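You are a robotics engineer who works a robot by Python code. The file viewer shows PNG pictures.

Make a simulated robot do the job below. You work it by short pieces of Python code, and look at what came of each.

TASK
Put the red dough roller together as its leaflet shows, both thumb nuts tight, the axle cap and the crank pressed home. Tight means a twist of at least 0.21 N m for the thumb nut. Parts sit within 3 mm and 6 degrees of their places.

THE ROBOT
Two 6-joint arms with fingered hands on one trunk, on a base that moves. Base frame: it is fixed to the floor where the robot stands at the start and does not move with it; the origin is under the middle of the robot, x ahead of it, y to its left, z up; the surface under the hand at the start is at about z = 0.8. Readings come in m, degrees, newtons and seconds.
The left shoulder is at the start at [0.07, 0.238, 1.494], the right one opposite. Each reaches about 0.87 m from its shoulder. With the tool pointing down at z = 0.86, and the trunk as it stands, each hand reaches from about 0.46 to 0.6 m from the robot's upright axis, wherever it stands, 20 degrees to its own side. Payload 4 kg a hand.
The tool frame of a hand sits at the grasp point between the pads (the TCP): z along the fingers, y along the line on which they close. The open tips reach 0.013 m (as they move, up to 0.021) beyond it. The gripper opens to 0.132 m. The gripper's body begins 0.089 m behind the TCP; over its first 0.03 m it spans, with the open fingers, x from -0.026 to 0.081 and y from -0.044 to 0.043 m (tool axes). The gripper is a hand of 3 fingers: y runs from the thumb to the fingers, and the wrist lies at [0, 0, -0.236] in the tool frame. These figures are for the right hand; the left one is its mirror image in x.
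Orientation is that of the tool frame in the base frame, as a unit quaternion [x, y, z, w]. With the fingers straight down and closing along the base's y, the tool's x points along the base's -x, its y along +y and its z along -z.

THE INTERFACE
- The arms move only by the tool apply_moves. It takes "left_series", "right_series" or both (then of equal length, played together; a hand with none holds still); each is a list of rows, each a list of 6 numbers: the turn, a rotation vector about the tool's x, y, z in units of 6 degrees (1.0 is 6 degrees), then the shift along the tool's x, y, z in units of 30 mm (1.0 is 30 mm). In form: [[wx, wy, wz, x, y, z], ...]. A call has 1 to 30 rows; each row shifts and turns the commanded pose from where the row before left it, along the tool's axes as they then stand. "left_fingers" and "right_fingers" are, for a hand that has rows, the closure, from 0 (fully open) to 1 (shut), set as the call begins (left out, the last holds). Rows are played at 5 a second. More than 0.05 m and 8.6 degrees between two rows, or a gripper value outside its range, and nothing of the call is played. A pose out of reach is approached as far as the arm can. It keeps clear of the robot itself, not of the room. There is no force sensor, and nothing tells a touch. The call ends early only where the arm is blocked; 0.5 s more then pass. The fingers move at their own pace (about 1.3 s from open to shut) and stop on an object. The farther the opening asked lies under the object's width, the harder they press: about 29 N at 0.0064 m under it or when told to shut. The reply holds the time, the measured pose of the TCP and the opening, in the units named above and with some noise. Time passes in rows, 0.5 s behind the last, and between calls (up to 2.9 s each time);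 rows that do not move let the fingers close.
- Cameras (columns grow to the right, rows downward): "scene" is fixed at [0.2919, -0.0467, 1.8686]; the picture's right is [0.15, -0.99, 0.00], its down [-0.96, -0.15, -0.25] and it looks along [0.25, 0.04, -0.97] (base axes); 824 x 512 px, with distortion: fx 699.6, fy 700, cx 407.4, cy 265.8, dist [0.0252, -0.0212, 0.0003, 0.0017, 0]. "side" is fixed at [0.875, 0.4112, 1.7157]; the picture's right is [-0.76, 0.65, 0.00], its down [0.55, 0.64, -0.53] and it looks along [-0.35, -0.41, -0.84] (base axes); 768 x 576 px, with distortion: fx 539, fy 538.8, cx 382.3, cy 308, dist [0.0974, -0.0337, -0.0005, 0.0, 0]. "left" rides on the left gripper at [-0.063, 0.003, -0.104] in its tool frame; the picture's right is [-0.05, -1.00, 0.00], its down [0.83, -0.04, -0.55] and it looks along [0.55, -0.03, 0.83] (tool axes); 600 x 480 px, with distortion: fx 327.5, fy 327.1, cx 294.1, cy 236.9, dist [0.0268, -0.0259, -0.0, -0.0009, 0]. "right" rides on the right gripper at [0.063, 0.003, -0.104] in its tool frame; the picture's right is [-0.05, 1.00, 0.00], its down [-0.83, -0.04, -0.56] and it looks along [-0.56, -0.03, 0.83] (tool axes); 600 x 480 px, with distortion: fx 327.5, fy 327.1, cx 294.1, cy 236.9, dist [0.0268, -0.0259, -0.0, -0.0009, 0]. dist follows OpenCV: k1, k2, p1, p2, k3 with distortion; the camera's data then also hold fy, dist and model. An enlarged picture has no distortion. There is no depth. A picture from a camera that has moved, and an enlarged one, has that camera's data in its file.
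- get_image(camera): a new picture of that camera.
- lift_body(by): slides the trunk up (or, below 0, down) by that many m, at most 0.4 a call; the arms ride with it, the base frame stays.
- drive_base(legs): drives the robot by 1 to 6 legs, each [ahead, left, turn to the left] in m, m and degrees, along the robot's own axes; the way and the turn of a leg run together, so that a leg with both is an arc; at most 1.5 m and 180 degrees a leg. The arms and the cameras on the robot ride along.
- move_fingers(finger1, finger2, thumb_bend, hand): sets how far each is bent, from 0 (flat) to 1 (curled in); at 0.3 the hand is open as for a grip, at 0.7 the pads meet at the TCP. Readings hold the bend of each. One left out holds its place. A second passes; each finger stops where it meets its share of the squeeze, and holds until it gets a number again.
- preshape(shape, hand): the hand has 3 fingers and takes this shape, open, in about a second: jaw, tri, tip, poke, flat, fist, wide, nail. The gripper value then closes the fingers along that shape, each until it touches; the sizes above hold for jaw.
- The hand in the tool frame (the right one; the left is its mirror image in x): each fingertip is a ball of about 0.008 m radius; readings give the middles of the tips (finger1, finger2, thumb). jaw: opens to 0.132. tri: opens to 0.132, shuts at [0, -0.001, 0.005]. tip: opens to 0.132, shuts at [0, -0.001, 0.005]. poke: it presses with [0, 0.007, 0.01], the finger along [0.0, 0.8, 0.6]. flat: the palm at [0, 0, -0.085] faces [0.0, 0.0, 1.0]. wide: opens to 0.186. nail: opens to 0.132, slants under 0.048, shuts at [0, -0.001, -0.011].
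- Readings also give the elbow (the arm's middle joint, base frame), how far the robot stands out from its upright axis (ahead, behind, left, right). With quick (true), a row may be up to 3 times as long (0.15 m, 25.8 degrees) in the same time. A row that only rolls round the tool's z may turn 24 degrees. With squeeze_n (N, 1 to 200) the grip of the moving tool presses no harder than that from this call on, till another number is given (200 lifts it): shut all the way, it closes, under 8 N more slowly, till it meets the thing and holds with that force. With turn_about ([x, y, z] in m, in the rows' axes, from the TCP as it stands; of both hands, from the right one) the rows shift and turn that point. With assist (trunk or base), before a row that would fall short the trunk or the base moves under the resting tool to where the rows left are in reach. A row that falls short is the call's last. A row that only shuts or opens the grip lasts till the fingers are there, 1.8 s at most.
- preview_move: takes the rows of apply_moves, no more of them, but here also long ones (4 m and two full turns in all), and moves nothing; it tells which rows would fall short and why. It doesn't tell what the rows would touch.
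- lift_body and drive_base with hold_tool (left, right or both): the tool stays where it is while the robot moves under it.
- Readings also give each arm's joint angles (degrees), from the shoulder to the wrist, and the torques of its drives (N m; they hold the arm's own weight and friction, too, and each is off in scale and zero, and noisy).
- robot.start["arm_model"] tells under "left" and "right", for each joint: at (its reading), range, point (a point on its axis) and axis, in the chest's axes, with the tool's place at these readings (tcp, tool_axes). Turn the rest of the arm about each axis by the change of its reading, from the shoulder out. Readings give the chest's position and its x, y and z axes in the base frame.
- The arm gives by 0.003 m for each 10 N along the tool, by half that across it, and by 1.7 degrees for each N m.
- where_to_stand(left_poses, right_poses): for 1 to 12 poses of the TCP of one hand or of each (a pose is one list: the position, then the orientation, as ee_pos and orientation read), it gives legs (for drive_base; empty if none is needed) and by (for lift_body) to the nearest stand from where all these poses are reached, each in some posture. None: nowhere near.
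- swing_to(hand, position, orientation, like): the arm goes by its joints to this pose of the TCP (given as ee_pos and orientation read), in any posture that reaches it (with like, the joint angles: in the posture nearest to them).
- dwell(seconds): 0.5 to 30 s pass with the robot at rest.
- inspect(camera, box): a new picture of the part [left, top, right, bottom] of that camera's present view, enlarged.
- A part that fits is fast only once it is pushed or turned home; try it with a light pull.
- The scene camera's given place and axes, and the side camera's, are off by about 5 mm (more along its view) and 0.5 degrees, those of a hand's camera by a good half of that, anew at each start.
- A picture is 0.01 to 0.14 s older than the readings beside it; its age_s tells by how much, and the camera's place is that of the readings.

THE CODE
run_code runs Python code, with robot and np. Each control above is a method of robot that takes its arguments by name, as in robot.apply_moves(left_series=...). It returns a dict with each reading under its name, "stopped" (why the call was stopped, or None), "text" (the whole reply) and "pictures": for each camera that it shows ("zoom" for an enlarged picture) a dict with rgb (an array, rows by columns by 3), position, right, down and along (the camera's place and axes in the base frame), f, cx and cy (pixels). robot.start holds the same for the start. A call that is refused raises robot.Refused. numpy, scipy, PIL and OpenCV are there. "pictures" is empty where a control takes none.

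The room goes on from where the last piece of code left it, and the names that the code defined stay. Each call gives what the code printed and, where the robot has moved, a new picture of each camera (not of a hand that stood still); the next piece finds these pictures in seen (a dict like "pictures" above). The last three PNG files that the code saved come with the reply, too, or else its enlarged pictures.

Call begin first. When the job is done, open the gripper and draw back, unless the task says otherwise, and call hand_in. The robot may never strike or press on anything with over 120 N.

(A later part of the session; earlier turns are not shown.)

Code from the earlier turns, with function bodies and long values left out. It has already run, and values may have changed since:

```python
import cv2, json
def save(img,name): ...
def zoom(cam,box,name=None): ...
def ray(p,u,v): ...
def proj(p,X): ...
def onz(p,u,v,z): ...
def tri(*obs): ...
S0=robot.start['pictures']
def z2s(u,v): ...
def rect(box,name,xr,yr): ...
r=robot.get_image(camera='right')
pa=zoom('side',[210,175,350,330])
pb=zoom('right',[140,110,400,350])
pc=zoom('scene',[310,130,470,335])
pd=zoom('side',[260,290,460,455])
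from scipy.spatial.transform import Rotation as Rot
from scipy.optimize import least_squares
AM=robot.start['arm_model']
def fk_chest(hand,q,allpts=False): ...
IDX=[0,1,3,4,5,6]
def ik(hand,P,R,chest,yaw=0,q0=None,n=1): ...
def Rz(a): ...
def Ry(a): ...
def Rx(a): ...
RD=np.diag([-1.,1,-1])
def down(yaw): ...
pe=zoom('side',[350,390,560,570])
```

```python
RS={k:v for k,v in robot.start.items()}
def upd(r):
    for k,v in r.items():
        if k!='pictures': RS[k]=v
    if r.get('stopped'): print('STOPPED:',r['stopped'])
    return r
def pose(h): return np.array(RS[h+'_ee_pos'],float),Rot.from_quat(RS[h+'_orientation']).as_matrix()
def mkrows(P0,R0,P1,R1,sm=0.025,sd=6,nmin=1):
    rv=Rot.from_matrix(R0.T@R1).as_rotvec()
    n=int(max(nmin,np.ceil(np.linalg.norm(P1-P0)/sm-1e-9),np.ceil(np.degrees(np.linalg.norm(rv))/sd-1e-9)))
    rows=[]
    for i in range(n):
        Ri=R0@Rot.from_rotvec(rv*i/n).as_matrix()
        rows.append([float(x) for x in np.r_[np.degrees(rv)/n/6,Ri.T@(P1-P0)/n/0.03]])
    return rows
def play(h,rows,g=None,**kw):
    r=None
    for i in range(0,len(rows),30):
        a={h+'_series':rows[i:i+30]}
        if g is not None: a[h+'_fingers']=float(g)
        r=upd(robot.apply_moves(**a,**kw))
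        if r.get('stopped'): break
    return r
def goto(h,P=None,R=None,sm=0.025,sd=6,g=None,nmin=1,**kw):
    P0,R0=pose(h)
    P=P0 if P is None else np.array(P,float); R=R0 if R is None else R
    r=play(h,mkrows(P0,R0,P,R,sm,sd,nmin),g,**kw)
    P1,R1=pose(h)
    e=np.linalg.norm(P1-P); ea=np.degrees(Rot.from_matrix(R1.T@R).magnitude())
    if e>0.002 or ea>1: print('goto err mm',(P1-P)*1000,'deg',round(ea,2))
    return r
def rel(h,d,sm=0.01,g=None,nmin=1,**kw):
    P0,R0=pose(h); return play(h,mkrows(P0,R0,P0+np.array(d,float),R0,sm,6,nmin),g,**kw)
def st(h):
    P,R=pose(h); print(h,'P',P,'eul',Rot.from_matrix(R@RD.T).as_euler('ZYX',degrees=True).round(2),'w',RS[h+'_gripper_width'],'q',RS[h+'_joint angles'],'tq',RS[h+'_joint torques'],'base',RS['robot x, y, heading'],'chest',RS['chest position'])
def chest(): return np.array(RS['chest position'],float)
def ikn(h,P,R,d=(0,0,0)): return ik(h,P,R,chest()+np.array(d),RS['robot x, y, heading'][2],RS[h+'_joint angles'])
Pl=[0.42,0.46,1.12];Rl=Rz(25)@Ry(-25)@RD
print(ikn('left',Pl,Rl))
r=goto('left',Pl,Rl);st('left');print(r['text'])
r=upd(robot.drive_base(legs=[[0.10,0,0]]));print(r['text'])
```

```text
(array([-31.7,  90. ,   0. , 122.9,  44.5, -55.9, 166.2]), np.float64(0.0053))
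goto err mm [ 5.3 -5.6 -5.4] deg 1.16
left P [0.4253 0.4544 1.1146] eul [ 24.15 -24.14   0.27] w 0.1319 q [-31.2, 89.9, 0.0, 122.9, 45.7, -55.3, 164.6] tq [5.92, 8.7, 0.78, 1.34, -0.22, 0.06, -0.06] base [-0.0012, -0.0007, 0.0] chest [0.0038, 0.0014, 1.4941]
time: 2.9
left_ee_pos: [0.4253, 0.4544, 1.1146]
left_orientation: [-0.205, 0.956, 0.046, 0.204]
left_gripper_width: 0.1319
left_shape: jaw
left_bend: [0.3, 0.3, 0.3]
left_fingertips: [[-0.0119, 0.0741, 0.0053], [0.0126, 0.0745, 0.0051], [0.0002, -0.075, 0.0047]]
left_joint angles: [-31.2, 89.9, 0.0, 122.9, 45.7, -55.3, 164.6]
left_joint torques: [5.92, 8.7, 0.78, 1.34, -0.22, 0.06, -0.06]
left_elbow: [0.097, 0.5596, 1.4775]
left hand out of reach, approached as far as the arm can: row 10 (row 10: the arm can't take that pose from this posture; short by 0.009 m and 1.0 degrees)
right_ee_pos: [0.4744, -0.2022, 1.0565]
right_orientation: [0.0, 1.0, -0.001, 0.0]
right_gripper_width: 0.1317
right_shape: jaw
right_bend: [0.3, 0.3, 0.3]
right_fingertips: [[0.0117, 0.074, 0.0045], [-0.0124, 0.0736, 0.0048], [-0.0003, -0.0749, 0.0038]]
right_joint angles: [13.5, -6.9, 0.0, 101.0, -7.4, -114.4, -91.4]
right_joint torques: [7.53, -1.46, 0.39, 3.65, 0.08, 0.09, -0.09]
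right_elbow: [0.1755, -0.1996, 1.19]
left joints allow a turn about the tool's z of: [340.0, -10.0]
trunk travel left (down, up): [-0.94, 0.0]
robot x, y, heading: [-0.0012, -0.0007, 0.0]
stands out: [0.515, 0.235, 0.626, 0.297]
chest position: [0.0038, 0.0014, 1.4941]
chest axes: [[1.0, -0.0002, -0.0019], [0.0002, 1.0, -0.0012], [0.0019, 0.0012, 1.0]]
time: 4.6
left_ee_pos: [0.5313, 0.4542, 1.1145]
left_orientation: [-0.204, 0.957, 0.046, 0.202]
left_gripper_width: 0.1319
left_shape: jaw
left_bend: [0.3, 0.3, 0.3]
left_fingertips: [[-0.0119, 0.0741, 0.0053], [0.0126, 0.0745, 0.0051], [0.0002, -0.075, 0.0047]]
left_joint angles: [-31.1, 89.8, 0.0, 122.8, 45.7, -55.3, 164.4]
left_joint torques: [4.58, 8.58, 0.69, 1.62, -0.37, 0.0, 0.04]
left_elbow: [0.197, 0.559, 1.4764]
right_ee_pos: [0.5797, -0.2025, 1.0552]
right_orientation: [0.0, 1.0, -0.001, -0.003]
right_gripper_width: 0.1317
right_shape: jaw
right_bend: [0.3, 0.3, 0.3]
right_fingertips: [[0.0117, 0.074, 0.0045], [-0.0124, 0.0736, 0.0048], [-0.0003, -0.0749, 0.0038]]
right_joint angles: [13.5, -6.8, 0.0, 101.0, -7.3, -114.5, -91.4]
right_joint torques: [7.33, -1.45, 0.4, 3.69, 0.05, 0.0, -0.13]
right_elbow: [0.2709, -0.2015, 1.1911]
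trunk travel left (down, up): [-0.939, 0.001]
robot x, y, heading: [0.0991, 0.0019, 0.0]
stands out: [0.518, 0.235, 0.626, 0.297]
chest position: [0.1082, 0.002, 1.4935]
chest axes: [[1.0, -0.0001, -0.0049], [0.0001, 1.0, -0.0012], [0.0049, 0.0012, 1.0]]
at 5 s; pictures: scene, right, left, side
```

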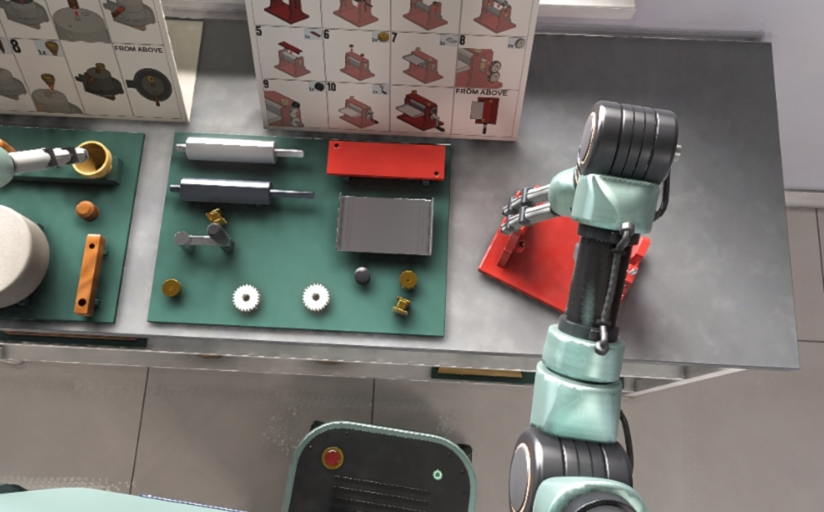

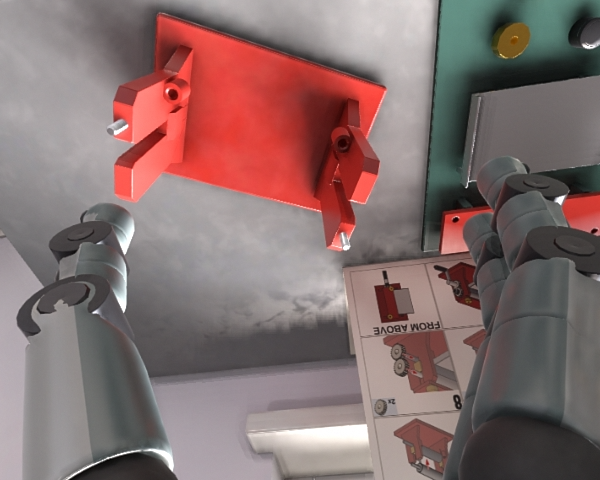

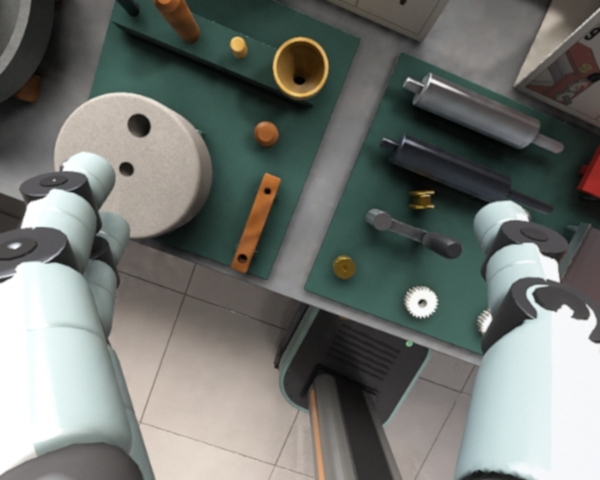

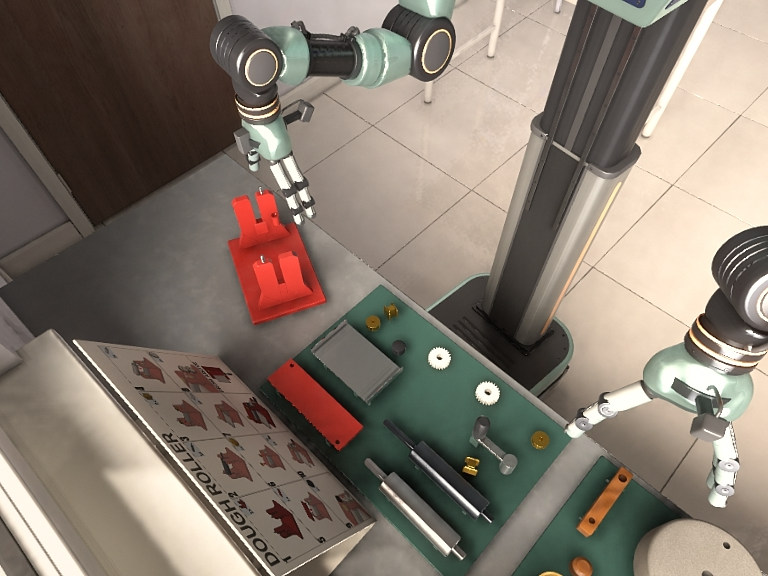

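```python
CAMP={'right':np.array([0.063,0.003,-0.104]),'left':np.array([-0.063,0.003,-0.104])}
p=seen['right'];P,R=pose('right')
print(R.T@(p['position']-P),R.T@np.array([p['right'],p['down'],p['along']]).T)
views=[]
def grab(cam='right',box=(100,80,500,400)):
    a=robot.get_image(camera=cam)['pictures'][cam]
    z=zoom(cam,box)
    return dict(full=a,z=z,P=pose(cam)[0],R=pose(cam)[1])
F=np.array([0.61,-0.24,0.88])
def lookpose(T,R,D,h='right'):
    al=R@np.array([-0.56 if h=='right' else 0.56,-0.03,0.83]);al/=np.linalg.norm(al)
    return T-al*D-R@CAMP[h]
plan=[]
for yaw in (0,50,-45,-90,-135,-180,-225):
    R=down(yaw);P=lookpose(F,R,0.30)
    print(yaw,P,ikn('right',P,R))
```

```text
[ 0.0622  0.0036 -0.1053] [[-0.0536 -0.829  -0.5567]
 [ 0.9985 -0.045  -0.0289]
 [-0.001  -0.5575  0.8302]]
0 [ 0.5053 -0.234   1.0246] (array([  -0.8,   -0.5,    0. ,  112.1,   -0.5, -111.5,  -90.2]), np.float64(0.0))
50 [ 0.5381 -0.3164  1.0246] (array([   4.6,   17. ,    0. ,  103.8,   17.9, -107.9, -135.8]), np.float64(0.0))
-45 [ 0.5402 -0.1617  1.0246] (array([   5. ,  -15.7,    0. ,  103.7,  -16.5, -108.3,  -48.8]), np.float64(0.0))
-90 [ 0.616  -0.1353  1.0246] (array([  18.8,  -15.5,    0. ,   85. ,  -15.1, -104.2,    1.4]), np.float64(0.0))
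-135 [ 0.6883 -0.1702  1.0246] (array([ 32.9,  -7.9,   0. ,  65.2,  -6.7, -98.4,  48.3]), np.float64(0.0))
-180 [ 0.7147 -0.246   1.0246] (array([ 38.5,   1.1,   0. ,  56.5,   0.8, -95.2,  89.4]), np.float64(0.0))
-225 [ 0.6798 -0.3183  1.0246] (array([  12.3,   21.5,    0. ,   98.7,   29.8,  -97.5, -172. ]), np.float64(0.1876))
at 5 s; pictures: none, as the robot has not moved
```

```python
for i in range(4):
    a=robot.get_image(camera='right')['pictures']['right'];print(a['position'],a['along'])
for i in range(3):
    upd(robot.dwell(seconds=0.5));print(RS['right_ee_pos'],RS['right_orientation'],RS['chest position'],RS['chest axes'][2])
    a=robot.get_image(camera='right')['pictures']['right'];P,R=pose('right');print('  ',R.T@(a['position']-P))
for yaw in (50,0,-45,-90,-135,-180):
    R=down(yaw);P=lookpose(F,R,0.31)
    goto('right',P,R,sd=8);upd(robot.dwell(seconds=0.7));views.append(grab());st('right')
def sheet(ims,name,nc=3,s=1.0):
    ims=[np.asarray(i) for i in ims];h=max(i.shape[0] for i in ims);w=max(i.shape[1] for i in ims)
    nr=(len(ims)+nc-1)//nc;out=np.zeros((nr*h,min(nc,len(ims))*w,3),np.uint8)
    for k,i in enumerate(ims): out[(k//nc)*h:(k//nc)*h+i.shape[0],(k%nc)*w:(k%nc)*w+i.shape[1]]=i
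    if s!=1: out=cv2.resize(out,None,fx=s,fy=s,interpolation=cv2.INTER_AREA)
    save(out,name)
sheet([v['z']['rgb'] for v in views],'a.png')
```

```text
[ 0.5181 -0.1987  1.1609] [ 0.5517 -0.0306 -0.8335]
[ 0.5181 -0.1987  1.1609] [ 0.5517 -0.0306 -0.8335]
[ 0.5181 -0.1987  1.1609] [ 0.5517 -0.0306 -0.8335]
[ 0.5181 -0.1987  1.1609] [ 0.5517 -0.0306 -0.8335]
[0.5781, -0.2013, 1.057] [0.0, 1.0, -0.001, -0.002] [0.104, 0.0012, 1.492] [0.0023, 0.0012, 1.0]
   [ 0.0637  0.0029 -0.1035]
[0.5755, -0.2026, 1.0571] [-0.001, 1.0, -0.001, 0.0] [0.1024, 0.0013, 1.4936] [0.0014, 0.0011, 1.0]
   [ 0.0615  0.0044 -0.1044]
[0.576, -0.2011, 1.057] [-0.001, 1.0, -0.001, 0.0] [0.1014, 0.002, 1.4932] [0.0019, 0.0011, 1.0]
   [ 0.0595  0.0016 -0.1051]
goto err mm [-1.0829 -1.8404  0.7363] deg 0.23
right P [ 0.5332 -0.3223  1.0335] eul [49.8   0.21  0.1 ] w 0.1317 q [4.5, 18.7, 0.0, 105.7, 19.7, -109.2, -134.5] tq [5.96, 6.32, 0.23, 3.61, 0.07, 0.09, -0.1] base [0.0987, 0.0019, 0.0] chest [0.1031, 0.0012, 1.4931]
right P [ 0.4988 -0.2336  1.0333] eul [0.11 0.   0.  ] w 0.1317 q [-0.7, -0.6, 0.0, 114.0, -0.4, -113.3, -90.3] tq [5.17, 0.93, 0.19, 3.98, 0.15, 0.1, 0.0] base [0.0987, 0.0019, 0.0] chest [0.1025, 0.0012, 1.4927]
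goto err mm [-17.3458 -36.7415  -1.4637] deg 21.57
right P [ 0.5193 -0.1943  1.0318] eul [-23.32  -0.09   0.14] w 0.1317 q [2.4, -10.0, 0.0, 109.8, -10.7, -111.7, -70.3] tq [5.22, -1.06, 0.33, 3.86, 0.14, 0.08, -0.04] base [0.0987, 0.0019, 0.0] chest [0.1026, 0.0014, 1.4927]
goto err mm [-95.5842 -63.3056   1.1363] deg 65.63
right P [ 0.5207 -0.1929  1.034 ] eul [-24.37   0.     0.  ] w 0.1317 q [2.6, -10.3, 0.0, 109.5, -11.0, -111.7, -69.3] tq [5.63, -2.08, 0.56, 3.61, 0.1, 0.1, 0.0] base [0.0987, 0.0019, 0.0] chest [0.1026, 0.0015, 1.4927]
goto err mm [-1.6415 -1.0542 -1.5637] deg 0.03
right P [ 0.6907 -0.1675  1.0313] eul [-134.82    0.      0.  ] w 0.1317 q [34.1, -8.3, 0.0, 64.8, -6.9, -99.0, 48.4] tq [11.65, -1.39, 0.17, 3.93, 0.08, 0.11, -0.07] base [0.0987, 0.0019, 0.0] chest [0.1046, 0.0022, 1.4935]
goto err mm [ 2.5944  0.8842 -0.5637] deg 0.43
right P [ 0.7228 -0.245   1.0326] eul [180.     0.11  -0.23] w 0.1317 q [40.6, 1.1, 0.0, 54.8, 1.1, -95.1, 89.4] tq [12.6, 0.95, 0.35, 4.0, 0.04, 0.11, -0.09] base [0.0987, 0.0019, 0.0] chest [0.1052, 0.0005, 1.4931]
at 21 s; pictures: scene, right, side, a.png
```

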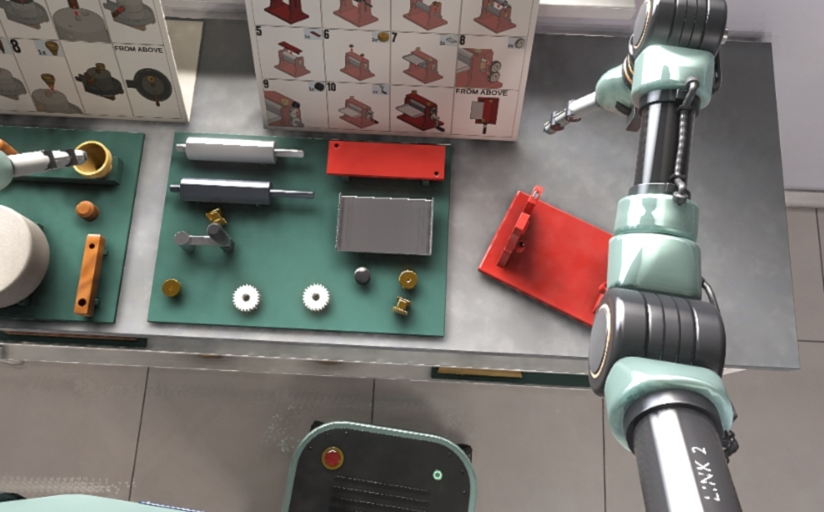

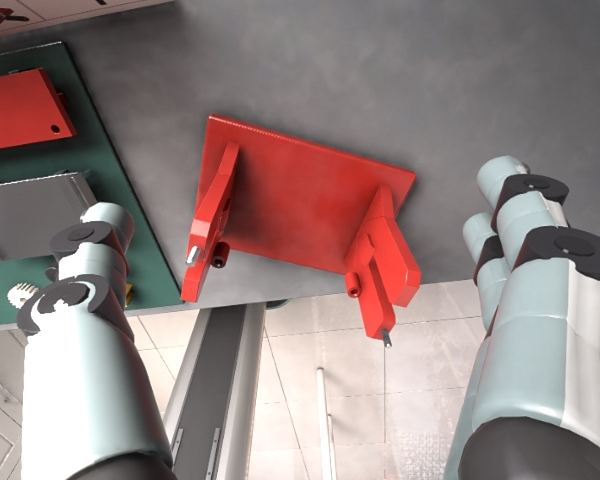

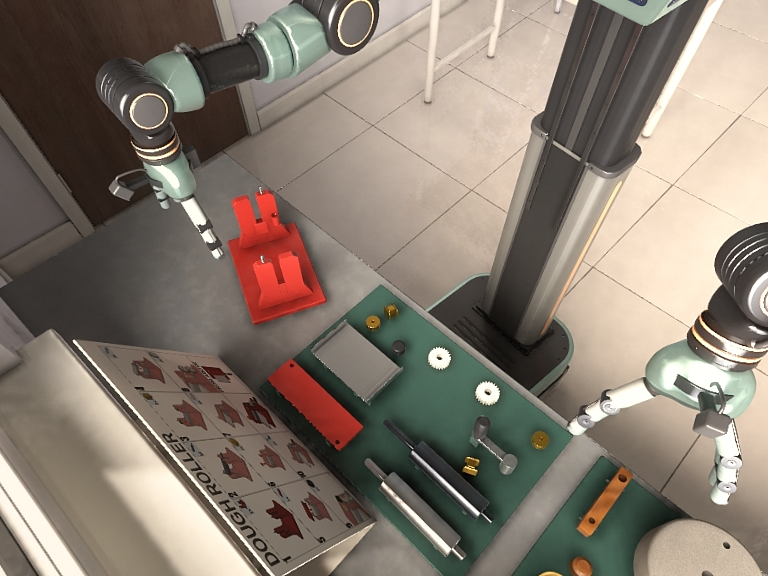

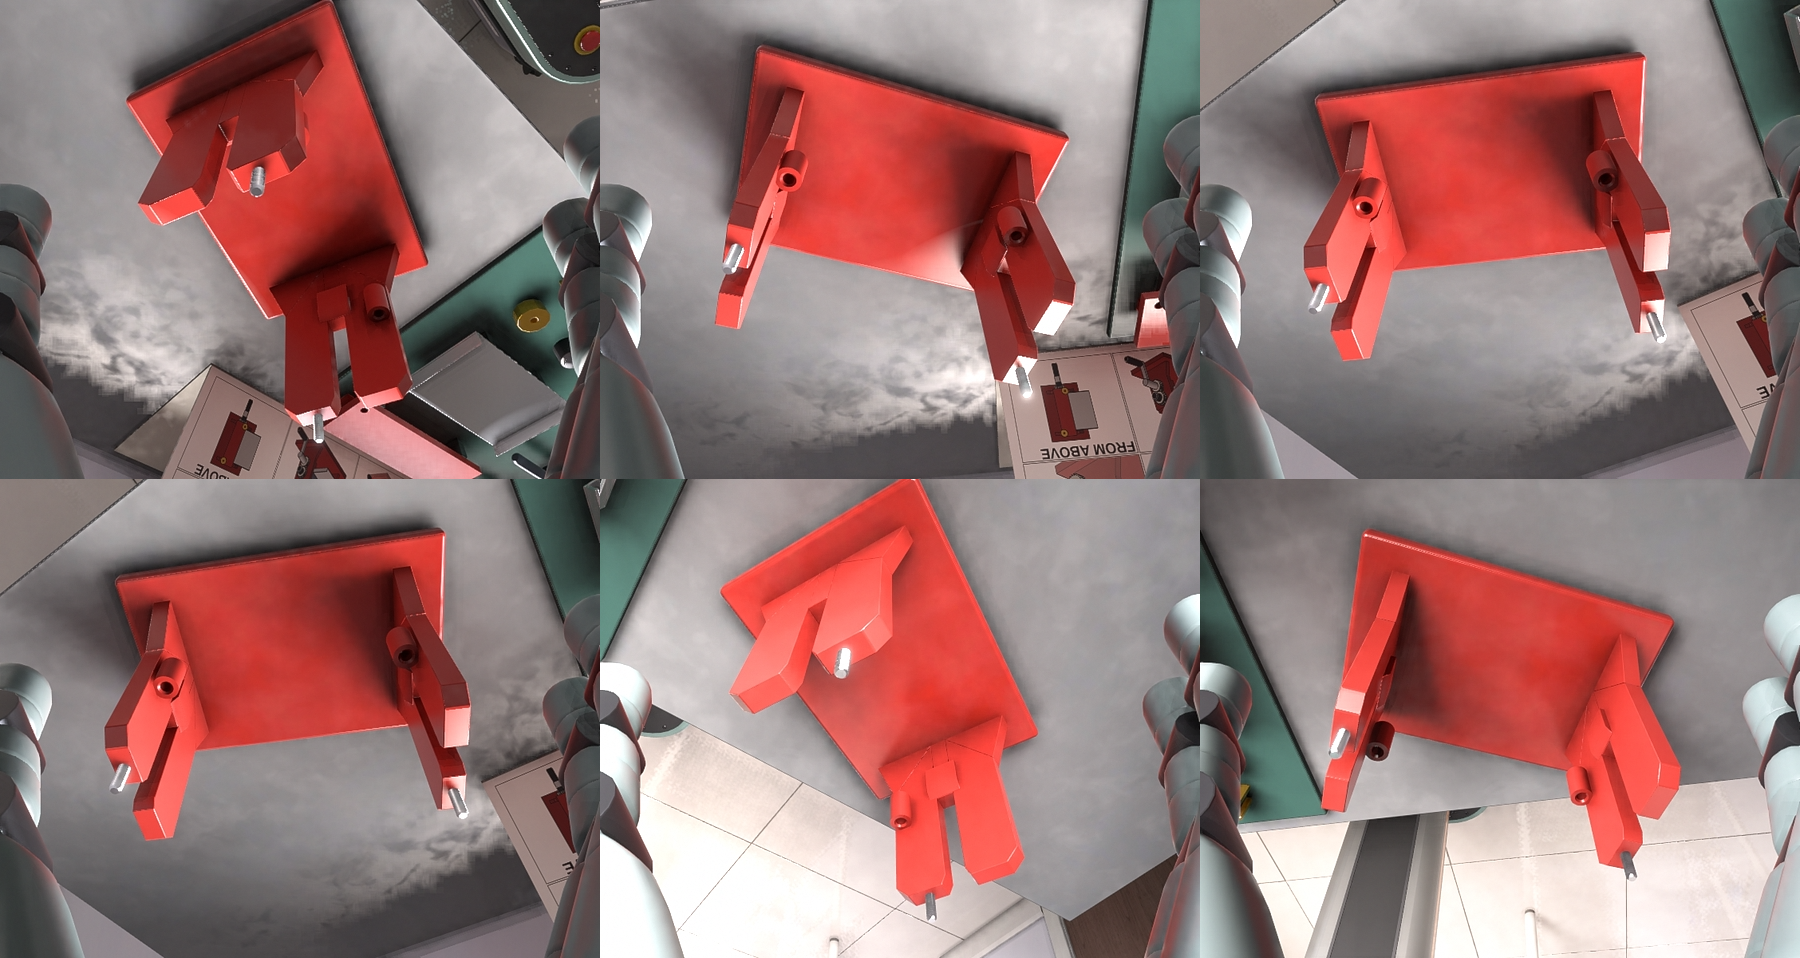

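```python
def upd(r):
    for k,v in r.items():
        if k!='pictures': RS[k]=v
    if r.get('stopped'): print('STOPPED:',r['stopped'])
    for l in r.get('text','').split('\n'):
        if any(w in l for w in ('reach','short','block','bump','back','slow','moved')) : print('!!',l)
    return r
def fkw(h):
    p,R=fk_chest(h,RS[h+'_joint angles']);C=np.array(RS['chest axes']).T
    return chest()+C@p,C@R
def sample(h,n=8):
    A=[];Rs=[]
    for i in range(n):
        upd(robot.dwell(seconds=0.5));c=robot.get_image(camera=h)['pictures'][h]
        P,R=pose(h);A.append(np.r_[P,c['position']-R@CAMP[h],fkw(h)[0],chest()]);Rs.append(R)
    A=np.array(A);print('mean',A.mean(0));print('std mm',A.std(0)*1000)
    rr=Rot.from_matrix(Rs);print('rot std deg',np.degrees((rr*rr.mean().inv()).as_rotvec()).std(0), (rr.mean()*Rot.from_matrix(RD.T)).as_euler('ZYX',degrees=True))
    return A
A=sample('right',12)
for i in range(10):
    play('right',[[0,0,0,0,0,-0.3 if i%2==0 else 0.3]])
B=sample('right',12)
print(RS['text'])
```

```text
mean [ 0.7226 -0.2449  1.0328  0.7234 -0.2455  1.0335  0.7208 -0.2469  1.0335  0.1051  0.0006  1.4931]
std mm [0.     0.0276 0.0276 0.05   0.0373 0.     0.     0.     0.     0.     0.     0.    ]
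rot std deg [0. 0. 0.] [179.9998   0.1146  -0.2292]
mean [ 0.7225 -0.2446  1.0333  0.723  -0.2456  1.0341  0.7202 -0.2459  1.036   0.1045  0.0016  1.4938]
std mm [0.0276 0.     0.     0.     0.0276 0.0276 0.     0.     0.     0.     0.     0.    ]
rot std deg [0. 0. 0.] [179.9998   0.1146  -0.2292]
time: 39.6
left_ee_pos: [0.5269, 0.4541, 1.1147]
left_orientation: [-0.205, 0.956, 0.046, 0.203]
left_gripper_width: 0.1319
left_shape: jaw
left_bend: [0.3, 0.3, 0.3]
left_fingertips: [[-0.0119, 0.0741, 0.0053], [0.0126, 0.0745, 0.0051], [0.0002, -0.075, 0.0047]]
left_joint angles: [-31.1, 89.8, 0.0, 122.8, 45.8, -55.2, 164.3]
left_joint torques: [5.42, 9.33, 0.68, 1.38, -0.31, 0.07, 0.01]
left_elbow: [0.1974, 0.559, 1.4754]
right_ee_pos: [0.7225, -0.2446, 1.0333]
right_orientation: [1.0, 0.0, 0.001, -0.002]
right_gripper_width: 0.1317
right_shape: jaw
right_bend: [0.3, 0.3, 0.3]
right_fingertips: [[0.0117, 0.074, 0.0045], [-0.0124, 0.0736, 0.0048], [-0.0003, -0.0749, 0.0038]]
right_joint angles: [40.5, 1.1, 0.0, 55.3, 1.1, -95.4, 89.3]
right_joint torques: [12.8, 1.37, 0.28, 4.03, 0.1, 0.15, -0.06]
right_elbow: [0.4009, -0.2424, 1.2687]
trunk travel left (down, up): [-0.939, 0.001]
robot x, y, heading: [0.0987, 0.0019, 0.0]
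stands out: [0.708, 0.235, 0.626, 0.329]
chest position: [0.1045, 0.0016, 1.4938]
chest axes: [[1.0, 0.0, -0.0025], [0.0, 1.0, -0.001], [0.0025, 0.001, 1.0]]
at 40 s; pictures: scene, side
```

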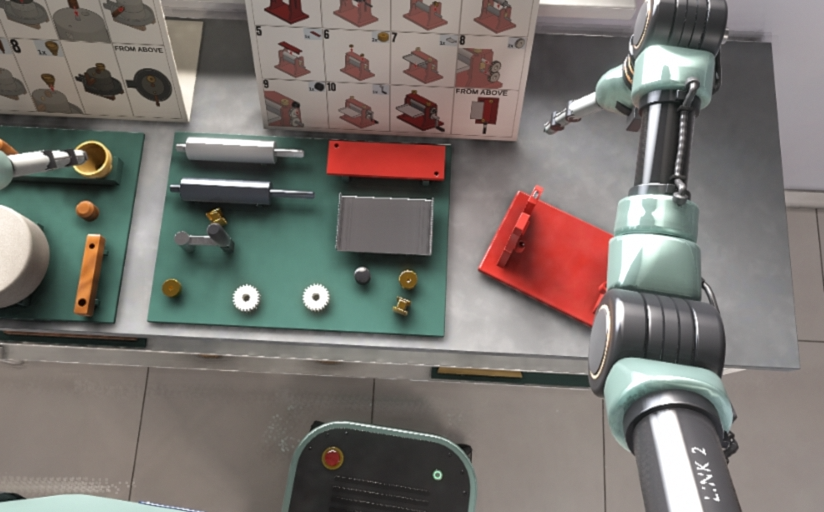

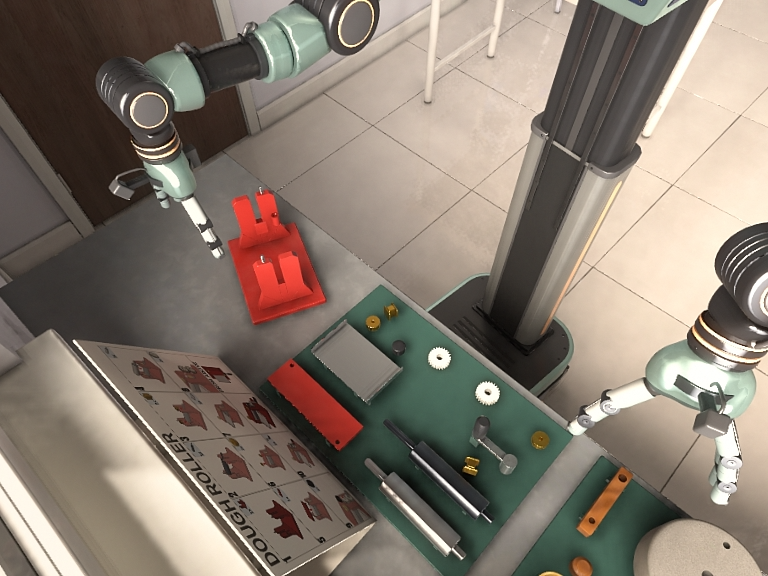

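```python
CMD={h:pose(h) for h in ('left','right')}
def sync(h): CMD[h]=pose(h)
def play(h,rows,g=None,**kw):
    r=None
    for i in range(0,len(rows),30):
        a={h+'_series':rows[i:i+30]}
        if g is not None: a[h+'_fingers']=float(g)
        r=upd(robot.apply_moves(**a,**kw))
        if r.get('stopped') or 'out of reach' in r['text'] or 'short by' in r['text']:
            sync(h); r['bad']=True; return r
        P,R=CMD[h]
        for w in rows[i:i+30]:
            P=P+R@np.array(w[3:])*0.03; R=R@Rot.from_rotvec(np.radians(np.array(w[:3])*6)).as_matrix()
        CMD[h]=(P,R)
    return r
def dev(h):
    P1,R1=pose(h);P,R=CMD[h]
    return np.round((P1-P)*1000,1),np.round(np.degrees(Rot.from_matrix(R1@R.T).as_rotvec()),2)
def goto(h,P=None,R=None,sm=0.025,sd=7,g=None,nmin=1,**kw):
    P0,R0=CMD[h]
    P=P0 if P is None else np.array(P,float); R=R0 if R is None else R
    r=play(h,mkrows(P0,R0,P,R,sm,sd,nmin),g,**kw)
    if r.get('bad'): raise RuntimeError('move fell short')
    return r
def rel(h,d,sm=0.01,**kw): return goto(h,CMD[h][0]+np.array(d,float),None,sm=sm,**kw)
def st(h):
    P,R=pose(h); print(h,'P',P,'eul',Rot.from_matrix(R@RD.T).as_euler('ZYX',degrees=True).round(1),'dev',*dev(h),'w',RS[h+'_gripper_width'],'q',RS[h+'_joint angles'],'tq',RS[h+'_joint torques'])
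def wait(s=0.5): return upd(robot.dwell(seconds=s))
nv=len(views)
for yaw,T,D,tilt in [(-200,F,0.30,0),(-160,F+[0,0,0.03],0.27,12),(-109,F+[0.0,-0.01,0.03],0.27,0),(-109,F+[0,0,0.03],0.27,22),(-60,F+[0.03,-0.02,0.03],0.27,15),(-19,F+[0,0,0.03],0.27,22),(30,F+[0,0,0.03],0.27,15),(71,F+[0,0,0.03],0.27,20)]:
    R=Rz(yaw)@Ry(tilt)@RD;P=lookpose(T,R,D)
    q,e=ikn('right',P,R);print(yaw,P,q,e)
    if e>0.001 or P[2]<1.01: continue
    try: goto('right',P,R)
    except RuntimeError as ex: print(ex)
    wait(0.7);views.append(grab());st('right')
sheet([v['z']['rgb'] for v in views[nv:]],'a.png')
```

```text
-200 [ 0.7064 -0.2814  1.0246] [ 37.6   5.    0.   57.7   4.  -95.5 107.3] 0.0
right P [ 0.7054 -0.2821  1.0243] eul [160.    0.1   0.1] dev [-1.  -0.7 -0.3] [-0.13 -0.09 -0.04] w 0.1317 q [36.8, 5.2, 0.0, 59.8, 4.2, -96.4, 107.4] tq [12.21, 3.17, 0.48, 3.88, 0.08, 0.12, -0.05]
-160 [ 0.6692 -0.2239  1.0454] [ 21.    0.4   0.   87.2   4.5 -97.   70.9] 0.0
right P [ 0.6688 -0.2259  1.0448] eul [-160.1   12.1    0.3] dev [-0.4 -2.  -0.6] [-0.21 -0.15 -0.12] w 0.1317 q [20.6, 0.7, 0.0, 88.1, 4.6, -97.2, 71.1] tq [9.77, 1.47, 0.0, 3.85, 0.21, 0.25, -0.05]
-109 [ 0.6434 -0.1685  1.0297] [  24.9   -9.4    0.    78.5   -8.8 -103.7   20.9] 0.0
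right P [ 0.6436 -0.1697  1.0289] eul [-109.     0.    -0.3] dev [ 0.2 -1.2 -0.8] [0.12 0.23 0.04] w 0.1317 q [24.4, -9.5, 0.0, 79.7, -8.8, -104.3, 20.7] tq [10.26, -1.45, 0.43, 3.83, 0.14, 0.12, -0.02]
-109 [ 0.6268 -0.207   1.0539] [  16.7    9.4    0.    91.9   30.5 -100.4   24.7] 0.0
right P [ 0.6266 -0.2067  1.0536] eul [-109.2   22.    -0.2] dev [-0.2  0.3 -0.3] [ 0.1   0.14 -0.12] w 0.1317 q [16.3, 9.4, 0.0, 92.9, 30.7, -100.7, 25.1] tq [9.03, 2.56, 0.65, 3.58, 0.37, 0.24, -0.05]
-60 [ 0.6174 -0.2107  1.0484] [  25.9    3.6    0.    79.9   17.3 -113.1  -25.9] 0.0
right P [ 0.6174 -0.2108  1.0479] eul [-60.2  15.1  -0.3] dev [-0.  -0.1 -0.5] [-0.02  0.28 -0.13] w 0.1317 q [25.3, 3.9, 0.0, 81.0, 17.8, -113.5, -25.6] tq [10.63, 1.5, 0.64, 3.93, 0.28, -0.01, 0.02]
-19 [ 0.577  -0.2232  1.0539] [  26.1    3.5    0.    74.4   13.5 -115.   -67.9] 0.0427
30 [ 0.5607 -0.2626  1.0484] [  16.1   -2.1    0.    91.4  -12.4 -115.  -124.4] 0.0269
71 [ 0.5916 -0.2778  1.0526] [  20.1   -5.6    0.    87.8  -26.1 -113.5 -168.2] 0.0
!! right hand out of reach, approached as far as the arm can: row 3 (row 3: joint 5 at its end (1 is at the shoulder); short by 0.003 m and 4.0 degrees)
move fell short
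right P [ 0.6166 -0.2193  1.0458] eul [-45.1  15.2  -0.3] dev [-0.1 -0.2  0. ] [0. 0. 0.] w 0.1317 q [27.5, 3.4, 0.0, 77.3, 14.5, -115.4, -41.8] tq [10.32, 1.7, 0.44, 3.98, 0.27, -0.05, 0.01]
at 53 s; pictures: scene, right, side, a.png
```

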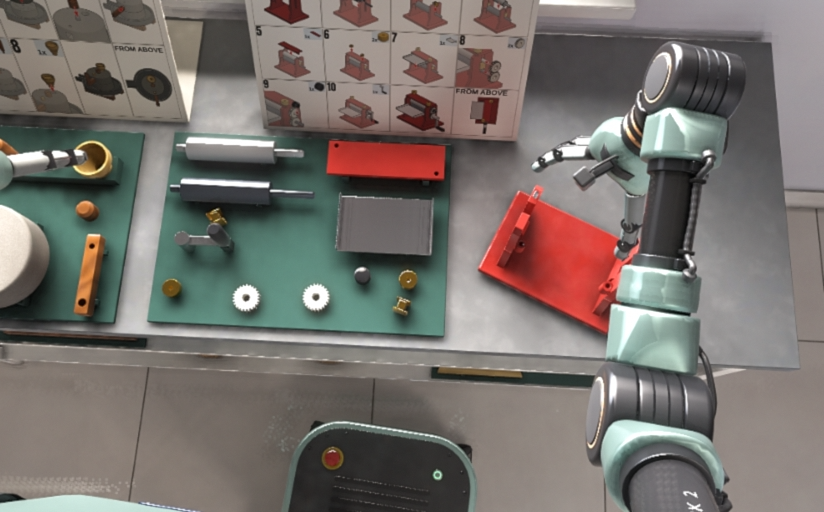

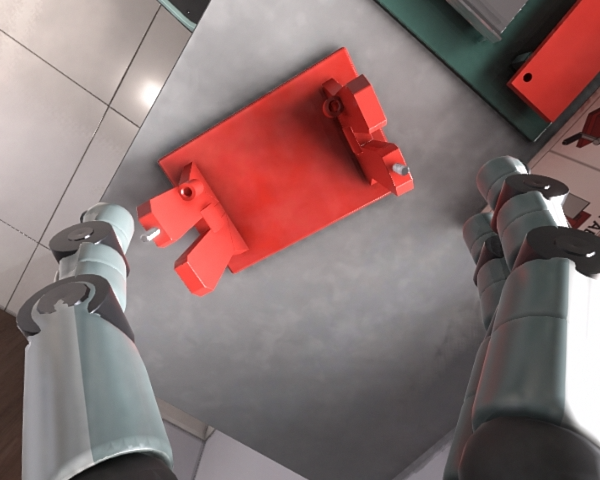

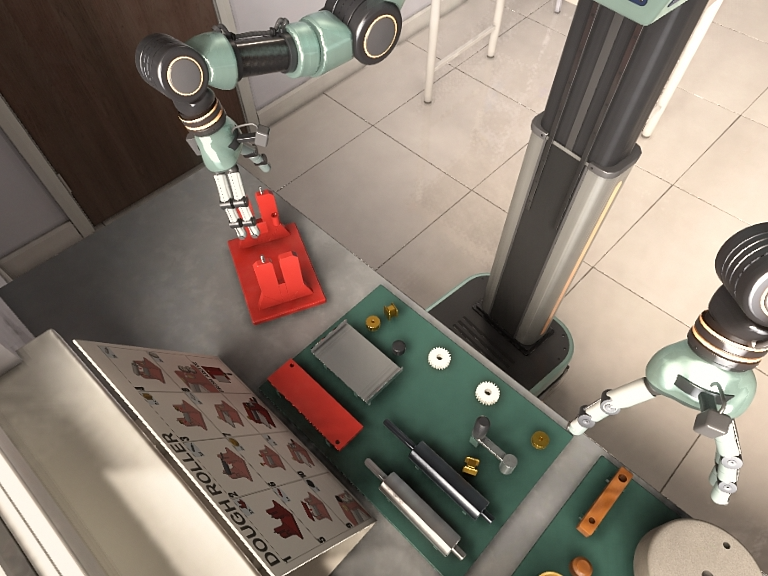

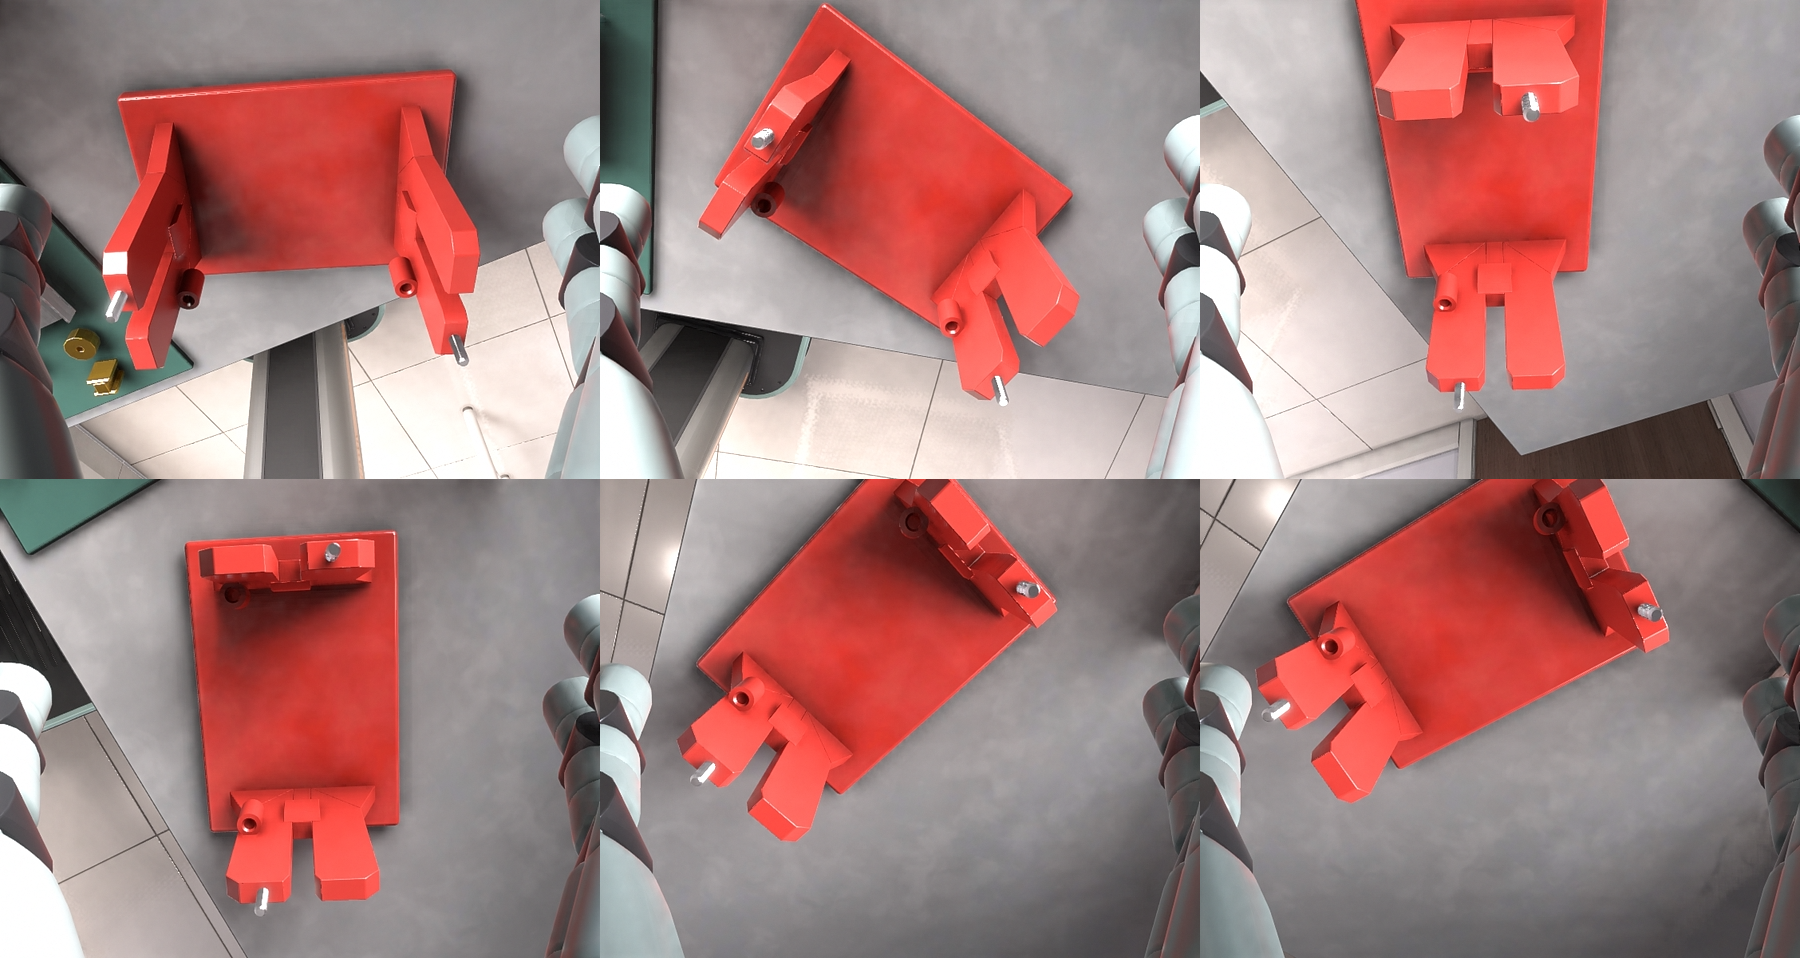

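```python
picks={0:dict(sL=(378,313),tR=(257,191),tL=(319,440)),1:dict(sR=(189,178),sL=(417,236),tR=(129,269),tL=(426,394)),2:dict(sR=(164,207),sL=(406,179),tR=(114,309),tL=(460,339)),
4:dict(sR=(302,343),tL=(242,195),tR=(331,437)),5:dict(sL=(178,273),sR=(381,317),tL=(135,274),tR=(431,397)),6:dict(sL=(189,301),sR=(406,289),tL=(111,316),tR=(463,361)),
7:dict(sL=(164,206),sR=(352,326),tL=(160,142),tR=(402,400)),8:dict(sR=(245,302),tL=(331,114),tR=(259,404)),9:dict(sL=(233,115),sR=(250,344),tL=(334,71),tR=(261,429)),
10:dict(sL=(312,43),sR=(141,219),tL=(433,111),tR=(97,299)),11:dict(sL=(349,38),sR=(130,167),tL=(455,136),tR=(68,238))}
def camR(p): 
    M=np.array([p['right'],p['down'],p['along']],float).T; U,_,V=np.linalg.svd(M); return U@V
def adj(p,d):
    # d: shift (m) and turn (rad) in the camera's own axes
    C=camR(p);q=dict(p);q['position']=np.array(p['position'])+C@d[:3];C=C@Rot.from_rotvec(d[3:]).as_matrix()
    q['right'],q['down'],q['along']=C.T;return q
def pj(p,X):
    c=(np.atleast_2d(X)-p['position'])@np.array([p['right'],p['down'],p['along']]).T
    return c[:,:2]/c[:,2:]*p['f']+[p['cx'],p['cy']]
names=['sL','sR','tL','tR']
X0=np.array([[.6,-.166,.898],[.557,-.29,.897],[.655,-.17,.966],[.565,-.307,.966]])
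def res(x):
    out=[];X=x[6:18].reshape(4,3)
    for i,pk in picks.items():
        p=adj(views[i]['z'],x[:6])
        for n,uv in pk.items(): out+=list(pj(p,X[names.index(n)])[0]-uv)
    return np.array(out)
s=least_squares(res,np.r_[np.zeros(6),X0.ravel()],loss='soft_l1',x_scale=0.001)
print(s.x[:3]*1000,np.degrees(s.x[3:6]),s.x[6:].reshape(4,3),s.fun.std());print(s.fun.round(1))
HE={'right':s.x[:6].copy()}
V=[adj(v['z'],HE['right']) for v in views]
X=s.x[6:].reshape(4,3);print(np.degrees(np.arctan2(*(X[0]-X[1])[:2])))
Fo=np.r_[(X[2]+X[3])[:2]/2,0.8];Fyaw=-np.degrees(np.arctan2(*(X[0]-X[1])[:2]))
def toF(P): return (np.array(P)-Fo)@Rz(Fyaw)
def fromF(p): return Fo+np.array(p,float)@Rz(Fyaw).T
print(Fo,Fyaw,toF(X)*1000)
for n,o in [('base nearR',[(1,159,47),(2,117,96),(9,210,352),(11,87,122)]),('base farR',[(0,128,99),(6,455,73),(9,398,347),(7,472,195)]),('base farL',[(6,119,97),(7,224,5),(9,396,53)]),
            ('R far prong top inner slot',[(8,312,377),(9,319,402),(10,148,330)]),('R far prong top outer slot',[(8,311,389),(9,320,421),(10,150,337)]),
            ('R foot inner near',[(8,225,245),(9,232,311),(2,169,122)]),('R foot inner far',[(8,366,241),(9,375,307),(6,402,108)]),('pad top in far',[(8,311,293),(9,320,343)]),('pad top in near',[(8,278,293),(9,284,343)]),('pad bot in near',[(8,278,265),(9,285,321)])]:
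    Xp,e=tri(*[(V[i],u,v) for i,u,v in o]);print(n,toF(Xp)*1000,e)
```

```text
[-2.3475 -1.4796  5.7262] [-0.007   0.0304  0.0853] [[ 0.6026 -0.1683  0.8941]
 [ 0.5595 -0.2948  0.8936]
 [ 0.6556 -0.1731  0.9634]
 [ 0.5667 -0.3101  0.9623]] 1.3342838942788036
[-1.   0.6 -3.9  0.4 -3.3 -0.2  0.7 -0.   0.4 -1.4  1.8 -1.9  1.4 -1.9  0.1  0.5 -1.   0.5 -0.5 -0.1  0.2  0.3 -1.8 -0.7 -0.5 -0.6 -0.1  0.7  2.  -0.6  2.8
 -0.6  4.1 -0.2  2.6 -1.6 -0.2  1.2  1.   0.2  0.8  3.7 -0.2  0.8 -0.9 -0.8 -0.9 -1.  -1.9 -0.8 -1.  -2.5 -1.4  0.9 -0.6  0.6 -1.5  2.4 -0.1  1.1  0.1  0.7
  1.8 -0.2  0.6  0.9  0.2 -1.   0.1 -0.1 -0.3  0.6 -0.4  0.9  0.2  0.1  0.2  0.2  0.4  0.   1.3 -2.1]
18.803617761489086
[ 0.6112 -0.2416  0.8   ] -18.803617761489086 [[-31.7463  66.6498  94.1141]
 [-31.7463 -67.0223  93.5734]
 [ 20.0306  79.1523 163.421 ]
 [-20.0306 -79.1523 162.3263]]
base nearR [ -73.278  -105.964    14.5483] [0.0008, 0.0023, 0.0012, 0.0012]
base farR [  70.9333 -107.4818   13.5625] [0.0024, 0.002, 0.0019, 0.0008]
base farL [ 72.1364 105.8918  11.4998] [0.001, 0.0011, 0.0002]
R far prong top inner slot [  8.5661 -81.8987 142.518 ] [0.001, 0.0039, 0.0043]
R far prong top outer slot [  9.0054 -83.3761 150.025 ] [0.001, 0.0015, 0.0021]
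R foot inner near [-53.6142 -73.8439  17.4453] [0.0006, 0.0006, 0.0003]
R foot inner far [ 54.4549 -74.0845  19.6852] [0.0008, 0.001, 0.0007]
pad top in far [ 10.8336 -75.1652  77.0933] [0.0004, 0.0004]
pad top in near [-11.6047 -74.4197  76.5945] [0.0008, 0.0008]
pad bot in near [-11.6385 -69.0715  52.7318] [0.0006, 0.0006]
at 53 s; pictures: none, as the robot has not moved
```

```python
from scipy.ndimage import map_coordinates, gaussian_filter
class Prism:
    # convex polygon pts (n,3), extruded by vector e
    def __init__(s,pts,e,skip=(),ns=5):
        s.a=np.array(pts,float);s.e=np.array(e,float);s.skip=skip;s.ns=ns
    def tf(s,R,t): return Prism(s.a@R.T+t,R@s.e,s.skip,s.ns)
    def samples(s,c):
        n=len(s.a);b=np.roll(s.a,-1,0);keep=[i for i in range(n) if i not in s.skip]
        A=np.vstack([s.a[keep],s.a[keep]+s.e,s.a]);B=np.vstack([b[keep],b[keep]+s.e,s.a+s.e])
        t=np.linspace(.15,.85,s.ns)[None,:,None]
        return (A[:,None]*(1-t)+B[:,None]*t).reshape(-1,3),np.repeat(B-A,s.ns,0)
    def planes(s):
        c=s.a.mean(0)+s.e/2;N=np.cross(np.roll(s.a,-1,0)-s.a,s.e);n0=np.cross(s.a[1]-s.a[0],s.a[2]-s.a[1])
        N=np.vstack([N,n0,n0]);Pp=np.vstack([s.a,s.a[0],s.a[0]+s.e]);N/=np.linalg.norm(N,axis=1)[:,None]
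        N*=np.sign(((Pp-c)*N).sum(1))[:,None];return N,(N*Pp).sum(1)
def Box(lo,hi,ns=5): return Prism([[lo[0],lo[1],lo[2]],[hi[0],lo[1],lo[2]],[hi[0],hi[1],lo[2]],[lo[0],hi[1],lo[2]]],[0,0,hi[2]-lo[2]],ns=ns)
class Cyl:
    def __init__(s,a,b,r,rims=(0,1),sil=True,solid=True,u=None,nr=20,ns=6):
        s.a=np.array(a,float);s.b=np.array(b,float);s.r=r;s.rims=rims;s.sil=sil;s.solid=solid;s.nr=nr;s.ns=ns
        d=s.b-s.a;s.d=d/np.linalg.norm(d)
        if u is None: u=np.cross(s.d,[0.57,0.61,0.55])
        s.u=u/np.linalg.norm(u);s.v=np.cross(s.d,s.u)
    def tf(s,R,t): return Cyl(R@s.a+t,R@s.b+t,s.r,s.rims,s.sil,s.solid,R@s.u,s.nr,s.ns)
    def samples(s,c):
        P=[];T=[];th=np.arange(s.nr)[:,None]*2*np.pi/s.nr
        for k in s.rims:
            P.append((s.a,s.b)[k]+s.r*(np.cos(th)*s.u+np.sin(th)*s.v));T.append(-np.sin(th)*s.u+np.cos(th)*s.v)
        if s.sil:
            w=c-s.a;w=w-(w@s.d)*s.d;D=max(np.linalg.norm(w),s.r*1.001);w=w/(np.linalg.norm(w)+1e-12);k=s.r/D;n=np.cross(s.d,w);t=np.linspace(.12,.88,s.ns)[:,None]
            for sg in (1,-1):
                P.append(s.a+(s.b-s.a)*t+s.r*(k*w+sg*np.sqrt(1-k*k)*n));T.append(np.tile(s.d,(s.ns,1)))
        if not P: return np.zeros((0,3)),np.zeros((0,3))
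        return np.vstack(P),np.vstack(T)
    def planes(s):
        if not s.solid: return None
        th=np.arange(32)[:,None]*2*np.pi/32;N=np.cos(th)*s.u+np.sin(th)*s.v
        return np.vstack([N,s.d,-s.d]),np.r_[N@s.a+s.r*0.995,s.d@s.b,-s.d@s.a]
def msamples(M,c):
    o=[m.samples(c) for m in M];return np.vstack([a for a,b in o]),np.vstack([b for a,b in o])
def visible(M,c,P,eps=0.0002):
    vis=np.ones(len(P),bool);D=c-P
    for m in M:
        pl=m.planes()
        if pl is None: continue
        N,d=pl;num=(d-eps)[None]-P@N.T;den=D@N.T
        with np.errstate(all='ignore'): t=num/den
        lo=np.where(den<0,t,-np.inf).max(1);hi=np.where(den>0,t,np.inf).min(1)
        vis&=~(np.maximum(lo,0)<np.minimum(hi,1))
    return vis
def infront(p,P): return (P-p['position'])@p['along']>0.02
def findedges(p,M,w,occ=(),thr=4,sig=1.0,mask=None):
    c=np.array(p['position']);P,T=msamples(M,c);uv=pj(p,P);tt=pj(p,P+T/np.linalg.norm(T,axis=1)[:,None]*1e-4)-uv;tt/=np.linalg.norm(tt,axis=1)[:,None]+1e-12
    n=np.stack([-tt[:,1],tt[:,0]],1);H,W=p['rgb'].shape[:2]
    ok=visible(list(M)+list(occ),c,P)&infront(p,P)&(uv[:,0]>w+2)&(uv[:,0]<W-w-3)&(uv[:,1]>w+2)&(uv[:,1]<H-w-3)
    if mask is not None: ok&=mask(uv)
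    idx=np.nonzero(ok)[0]
    if len(idx)==0: return idx,np.zeros((0,2)),np.zeros((0,2)),np.zeros(0)
    img=gaussian_filter(p['rgb'].astype(float),(sig*.7,sig*.7,0));ss=np.arange(-w-1,w+1.01,0.25)
    prof=0
    for k in (-2,0,2):
        Q=uv[idx,None]+n[idx,None]*ss[None,:,None]+tt[idx,None]*k*0.7
        prof=prof+np.stack([map_coordinates(img[...,ch],[Q[...,1],Q[...,0]],order=1) for ch in range(3)],-1)/3
    g=np.linalg.norm(prof[:,8:]-prof[:,:-8],axis=2)/2;s2=ss[4:-4]
    gw=g*np.exp(-0.5*(s2/(w*0.9))**2);j=gw.argmax(1);gm=g[np.arange(len(j)),j]
    good=(gm>thr)&(j>0)&(j<len(s2)-1)
    return idx[good],(uv[idx]+n[idx]*s2[j][:,None])[good],n[idx][good],np.minimum(1,gm[good]/20)**.5
def eres(p,M,E):
    idx,q,n,wt=E
    if len(idx)==0: return np.zeros(0)
    P,_=msamples(M,np.array(p['position']));return ((pj(p,P[idx])-q)*n).sum(1)*wt
def overlay(p,M,occ=(),col=(0,255,0),img=None,s=1,pts=()):
    im=p['rgb'].copy() if img is None else img
    if s!=1 and img is None: im=cv2.resize(im,None,fx=s,fy=s,interpolation=cv2.INTER_CUBIC)
    im=np.ascontiguousarray(im);c=np.array(p['position'])
    if len(M):
        M2=[]
        for m in M:
            m=m.tf(np.eye(3),np.zeros(3));m.ns=m.ns*2
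            if isinstance(m,Cyl): m.nr=36
            M2.append(m)
        P,T=msamples(M2,c);ok=visible(M2+list(occ),c,P)&infront(p,P)
        for u in pj(p,P[ok]):
            if abs(u).max()<5000: cv2.circle(im,tuple(np.round(((u+.5)*s-.5)*16).astype(int).tolist()),14,col,-1,cv2.LINE_AA,4)
    for X in pts:
        u=pj(p,X)[0];cv2.drawMarker(im,tuple(np.round((u+.5)*s-.5).astype(int).tolist()),(255,0,255),cv2.MARKER_CROSS,12,1)
    return im
FP=dict(bx=72.5,by=107,bz=14,yi=74,yo=85,s=7,w=39,H=149,c=6,zf=55,wf=56,zs=76,sx=20,sy=79.3,sh=163,sr=3,kx=31.7,ky=66.8,kz=93.8,kr=7.5,khr=3.7,kb=74,pw=11.5,py=71,pb=53)
def framemodel(f):
    f={k:v/1000 for k,v in f.items()};g=f.get;M=[Box([-g('bx'),-g('by'),0],[g('bx'),g('by'),g('bz')],ns=10)]
    for sy in (1,-1):
        y=sy*g('yi');e=[0,sy*(g('yo')-g('yi')),0]
        for sx in (1,-1):
            M.append(Prism([[sx*g('s'),y,g('zs')],[sx*g('s'),y,g('H')],[sx*(g('w')-g('c')),y,g('H')],[sx*g('w'),y,g('H')-g('c')],[sx*g('w'),y,g('zf')]],e,skip=(4,)))
        M.append(Prism([[-g('wf'),y,g('bz')],[g('wf'),y,g('bz')],[g('w'),y,g('zf')],[g('s'),y,g('zs')],[-g('s'),y,g('zs')],[-g('w'),y,g('zf')]],e,skip=(2,4)))
        M.append(Box([-g('pw'),sy*g('py'),g('pb')],[g('pw'),y,g('zs')],ns=3))
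        M.append(Cyl([sy*g('sx'),sy*g('sy'),g('H')],[sy*g('sx'),sy*g('sy'),g('sh')],g('sr'),rims=(1,),nr=10))
        k=np.array([-g('kx'),sy*g('ky'),0])
        M.append(Cyl(k+[0,0,g('kb')],k+[0,0,g('kz')],g('kr'),rims=(1,)))
        M.append(Cyl(k+[0,0,g('kb')],k+[0,0,g('kz')],g('khr'),rims=(1,),sil=False,solid=False,nr=14))
    return M
def place(M,R,t): return [m.tf(R,np.array(t,float)) for m in M]
FM=place(framemodel(FP),Rz(Fyaw),Fo)
sheet([overlay(V[i],FM) for i in (6,8,10,0)],'a.png',2)
```

```text
at 53 s; pictures: a.png
```

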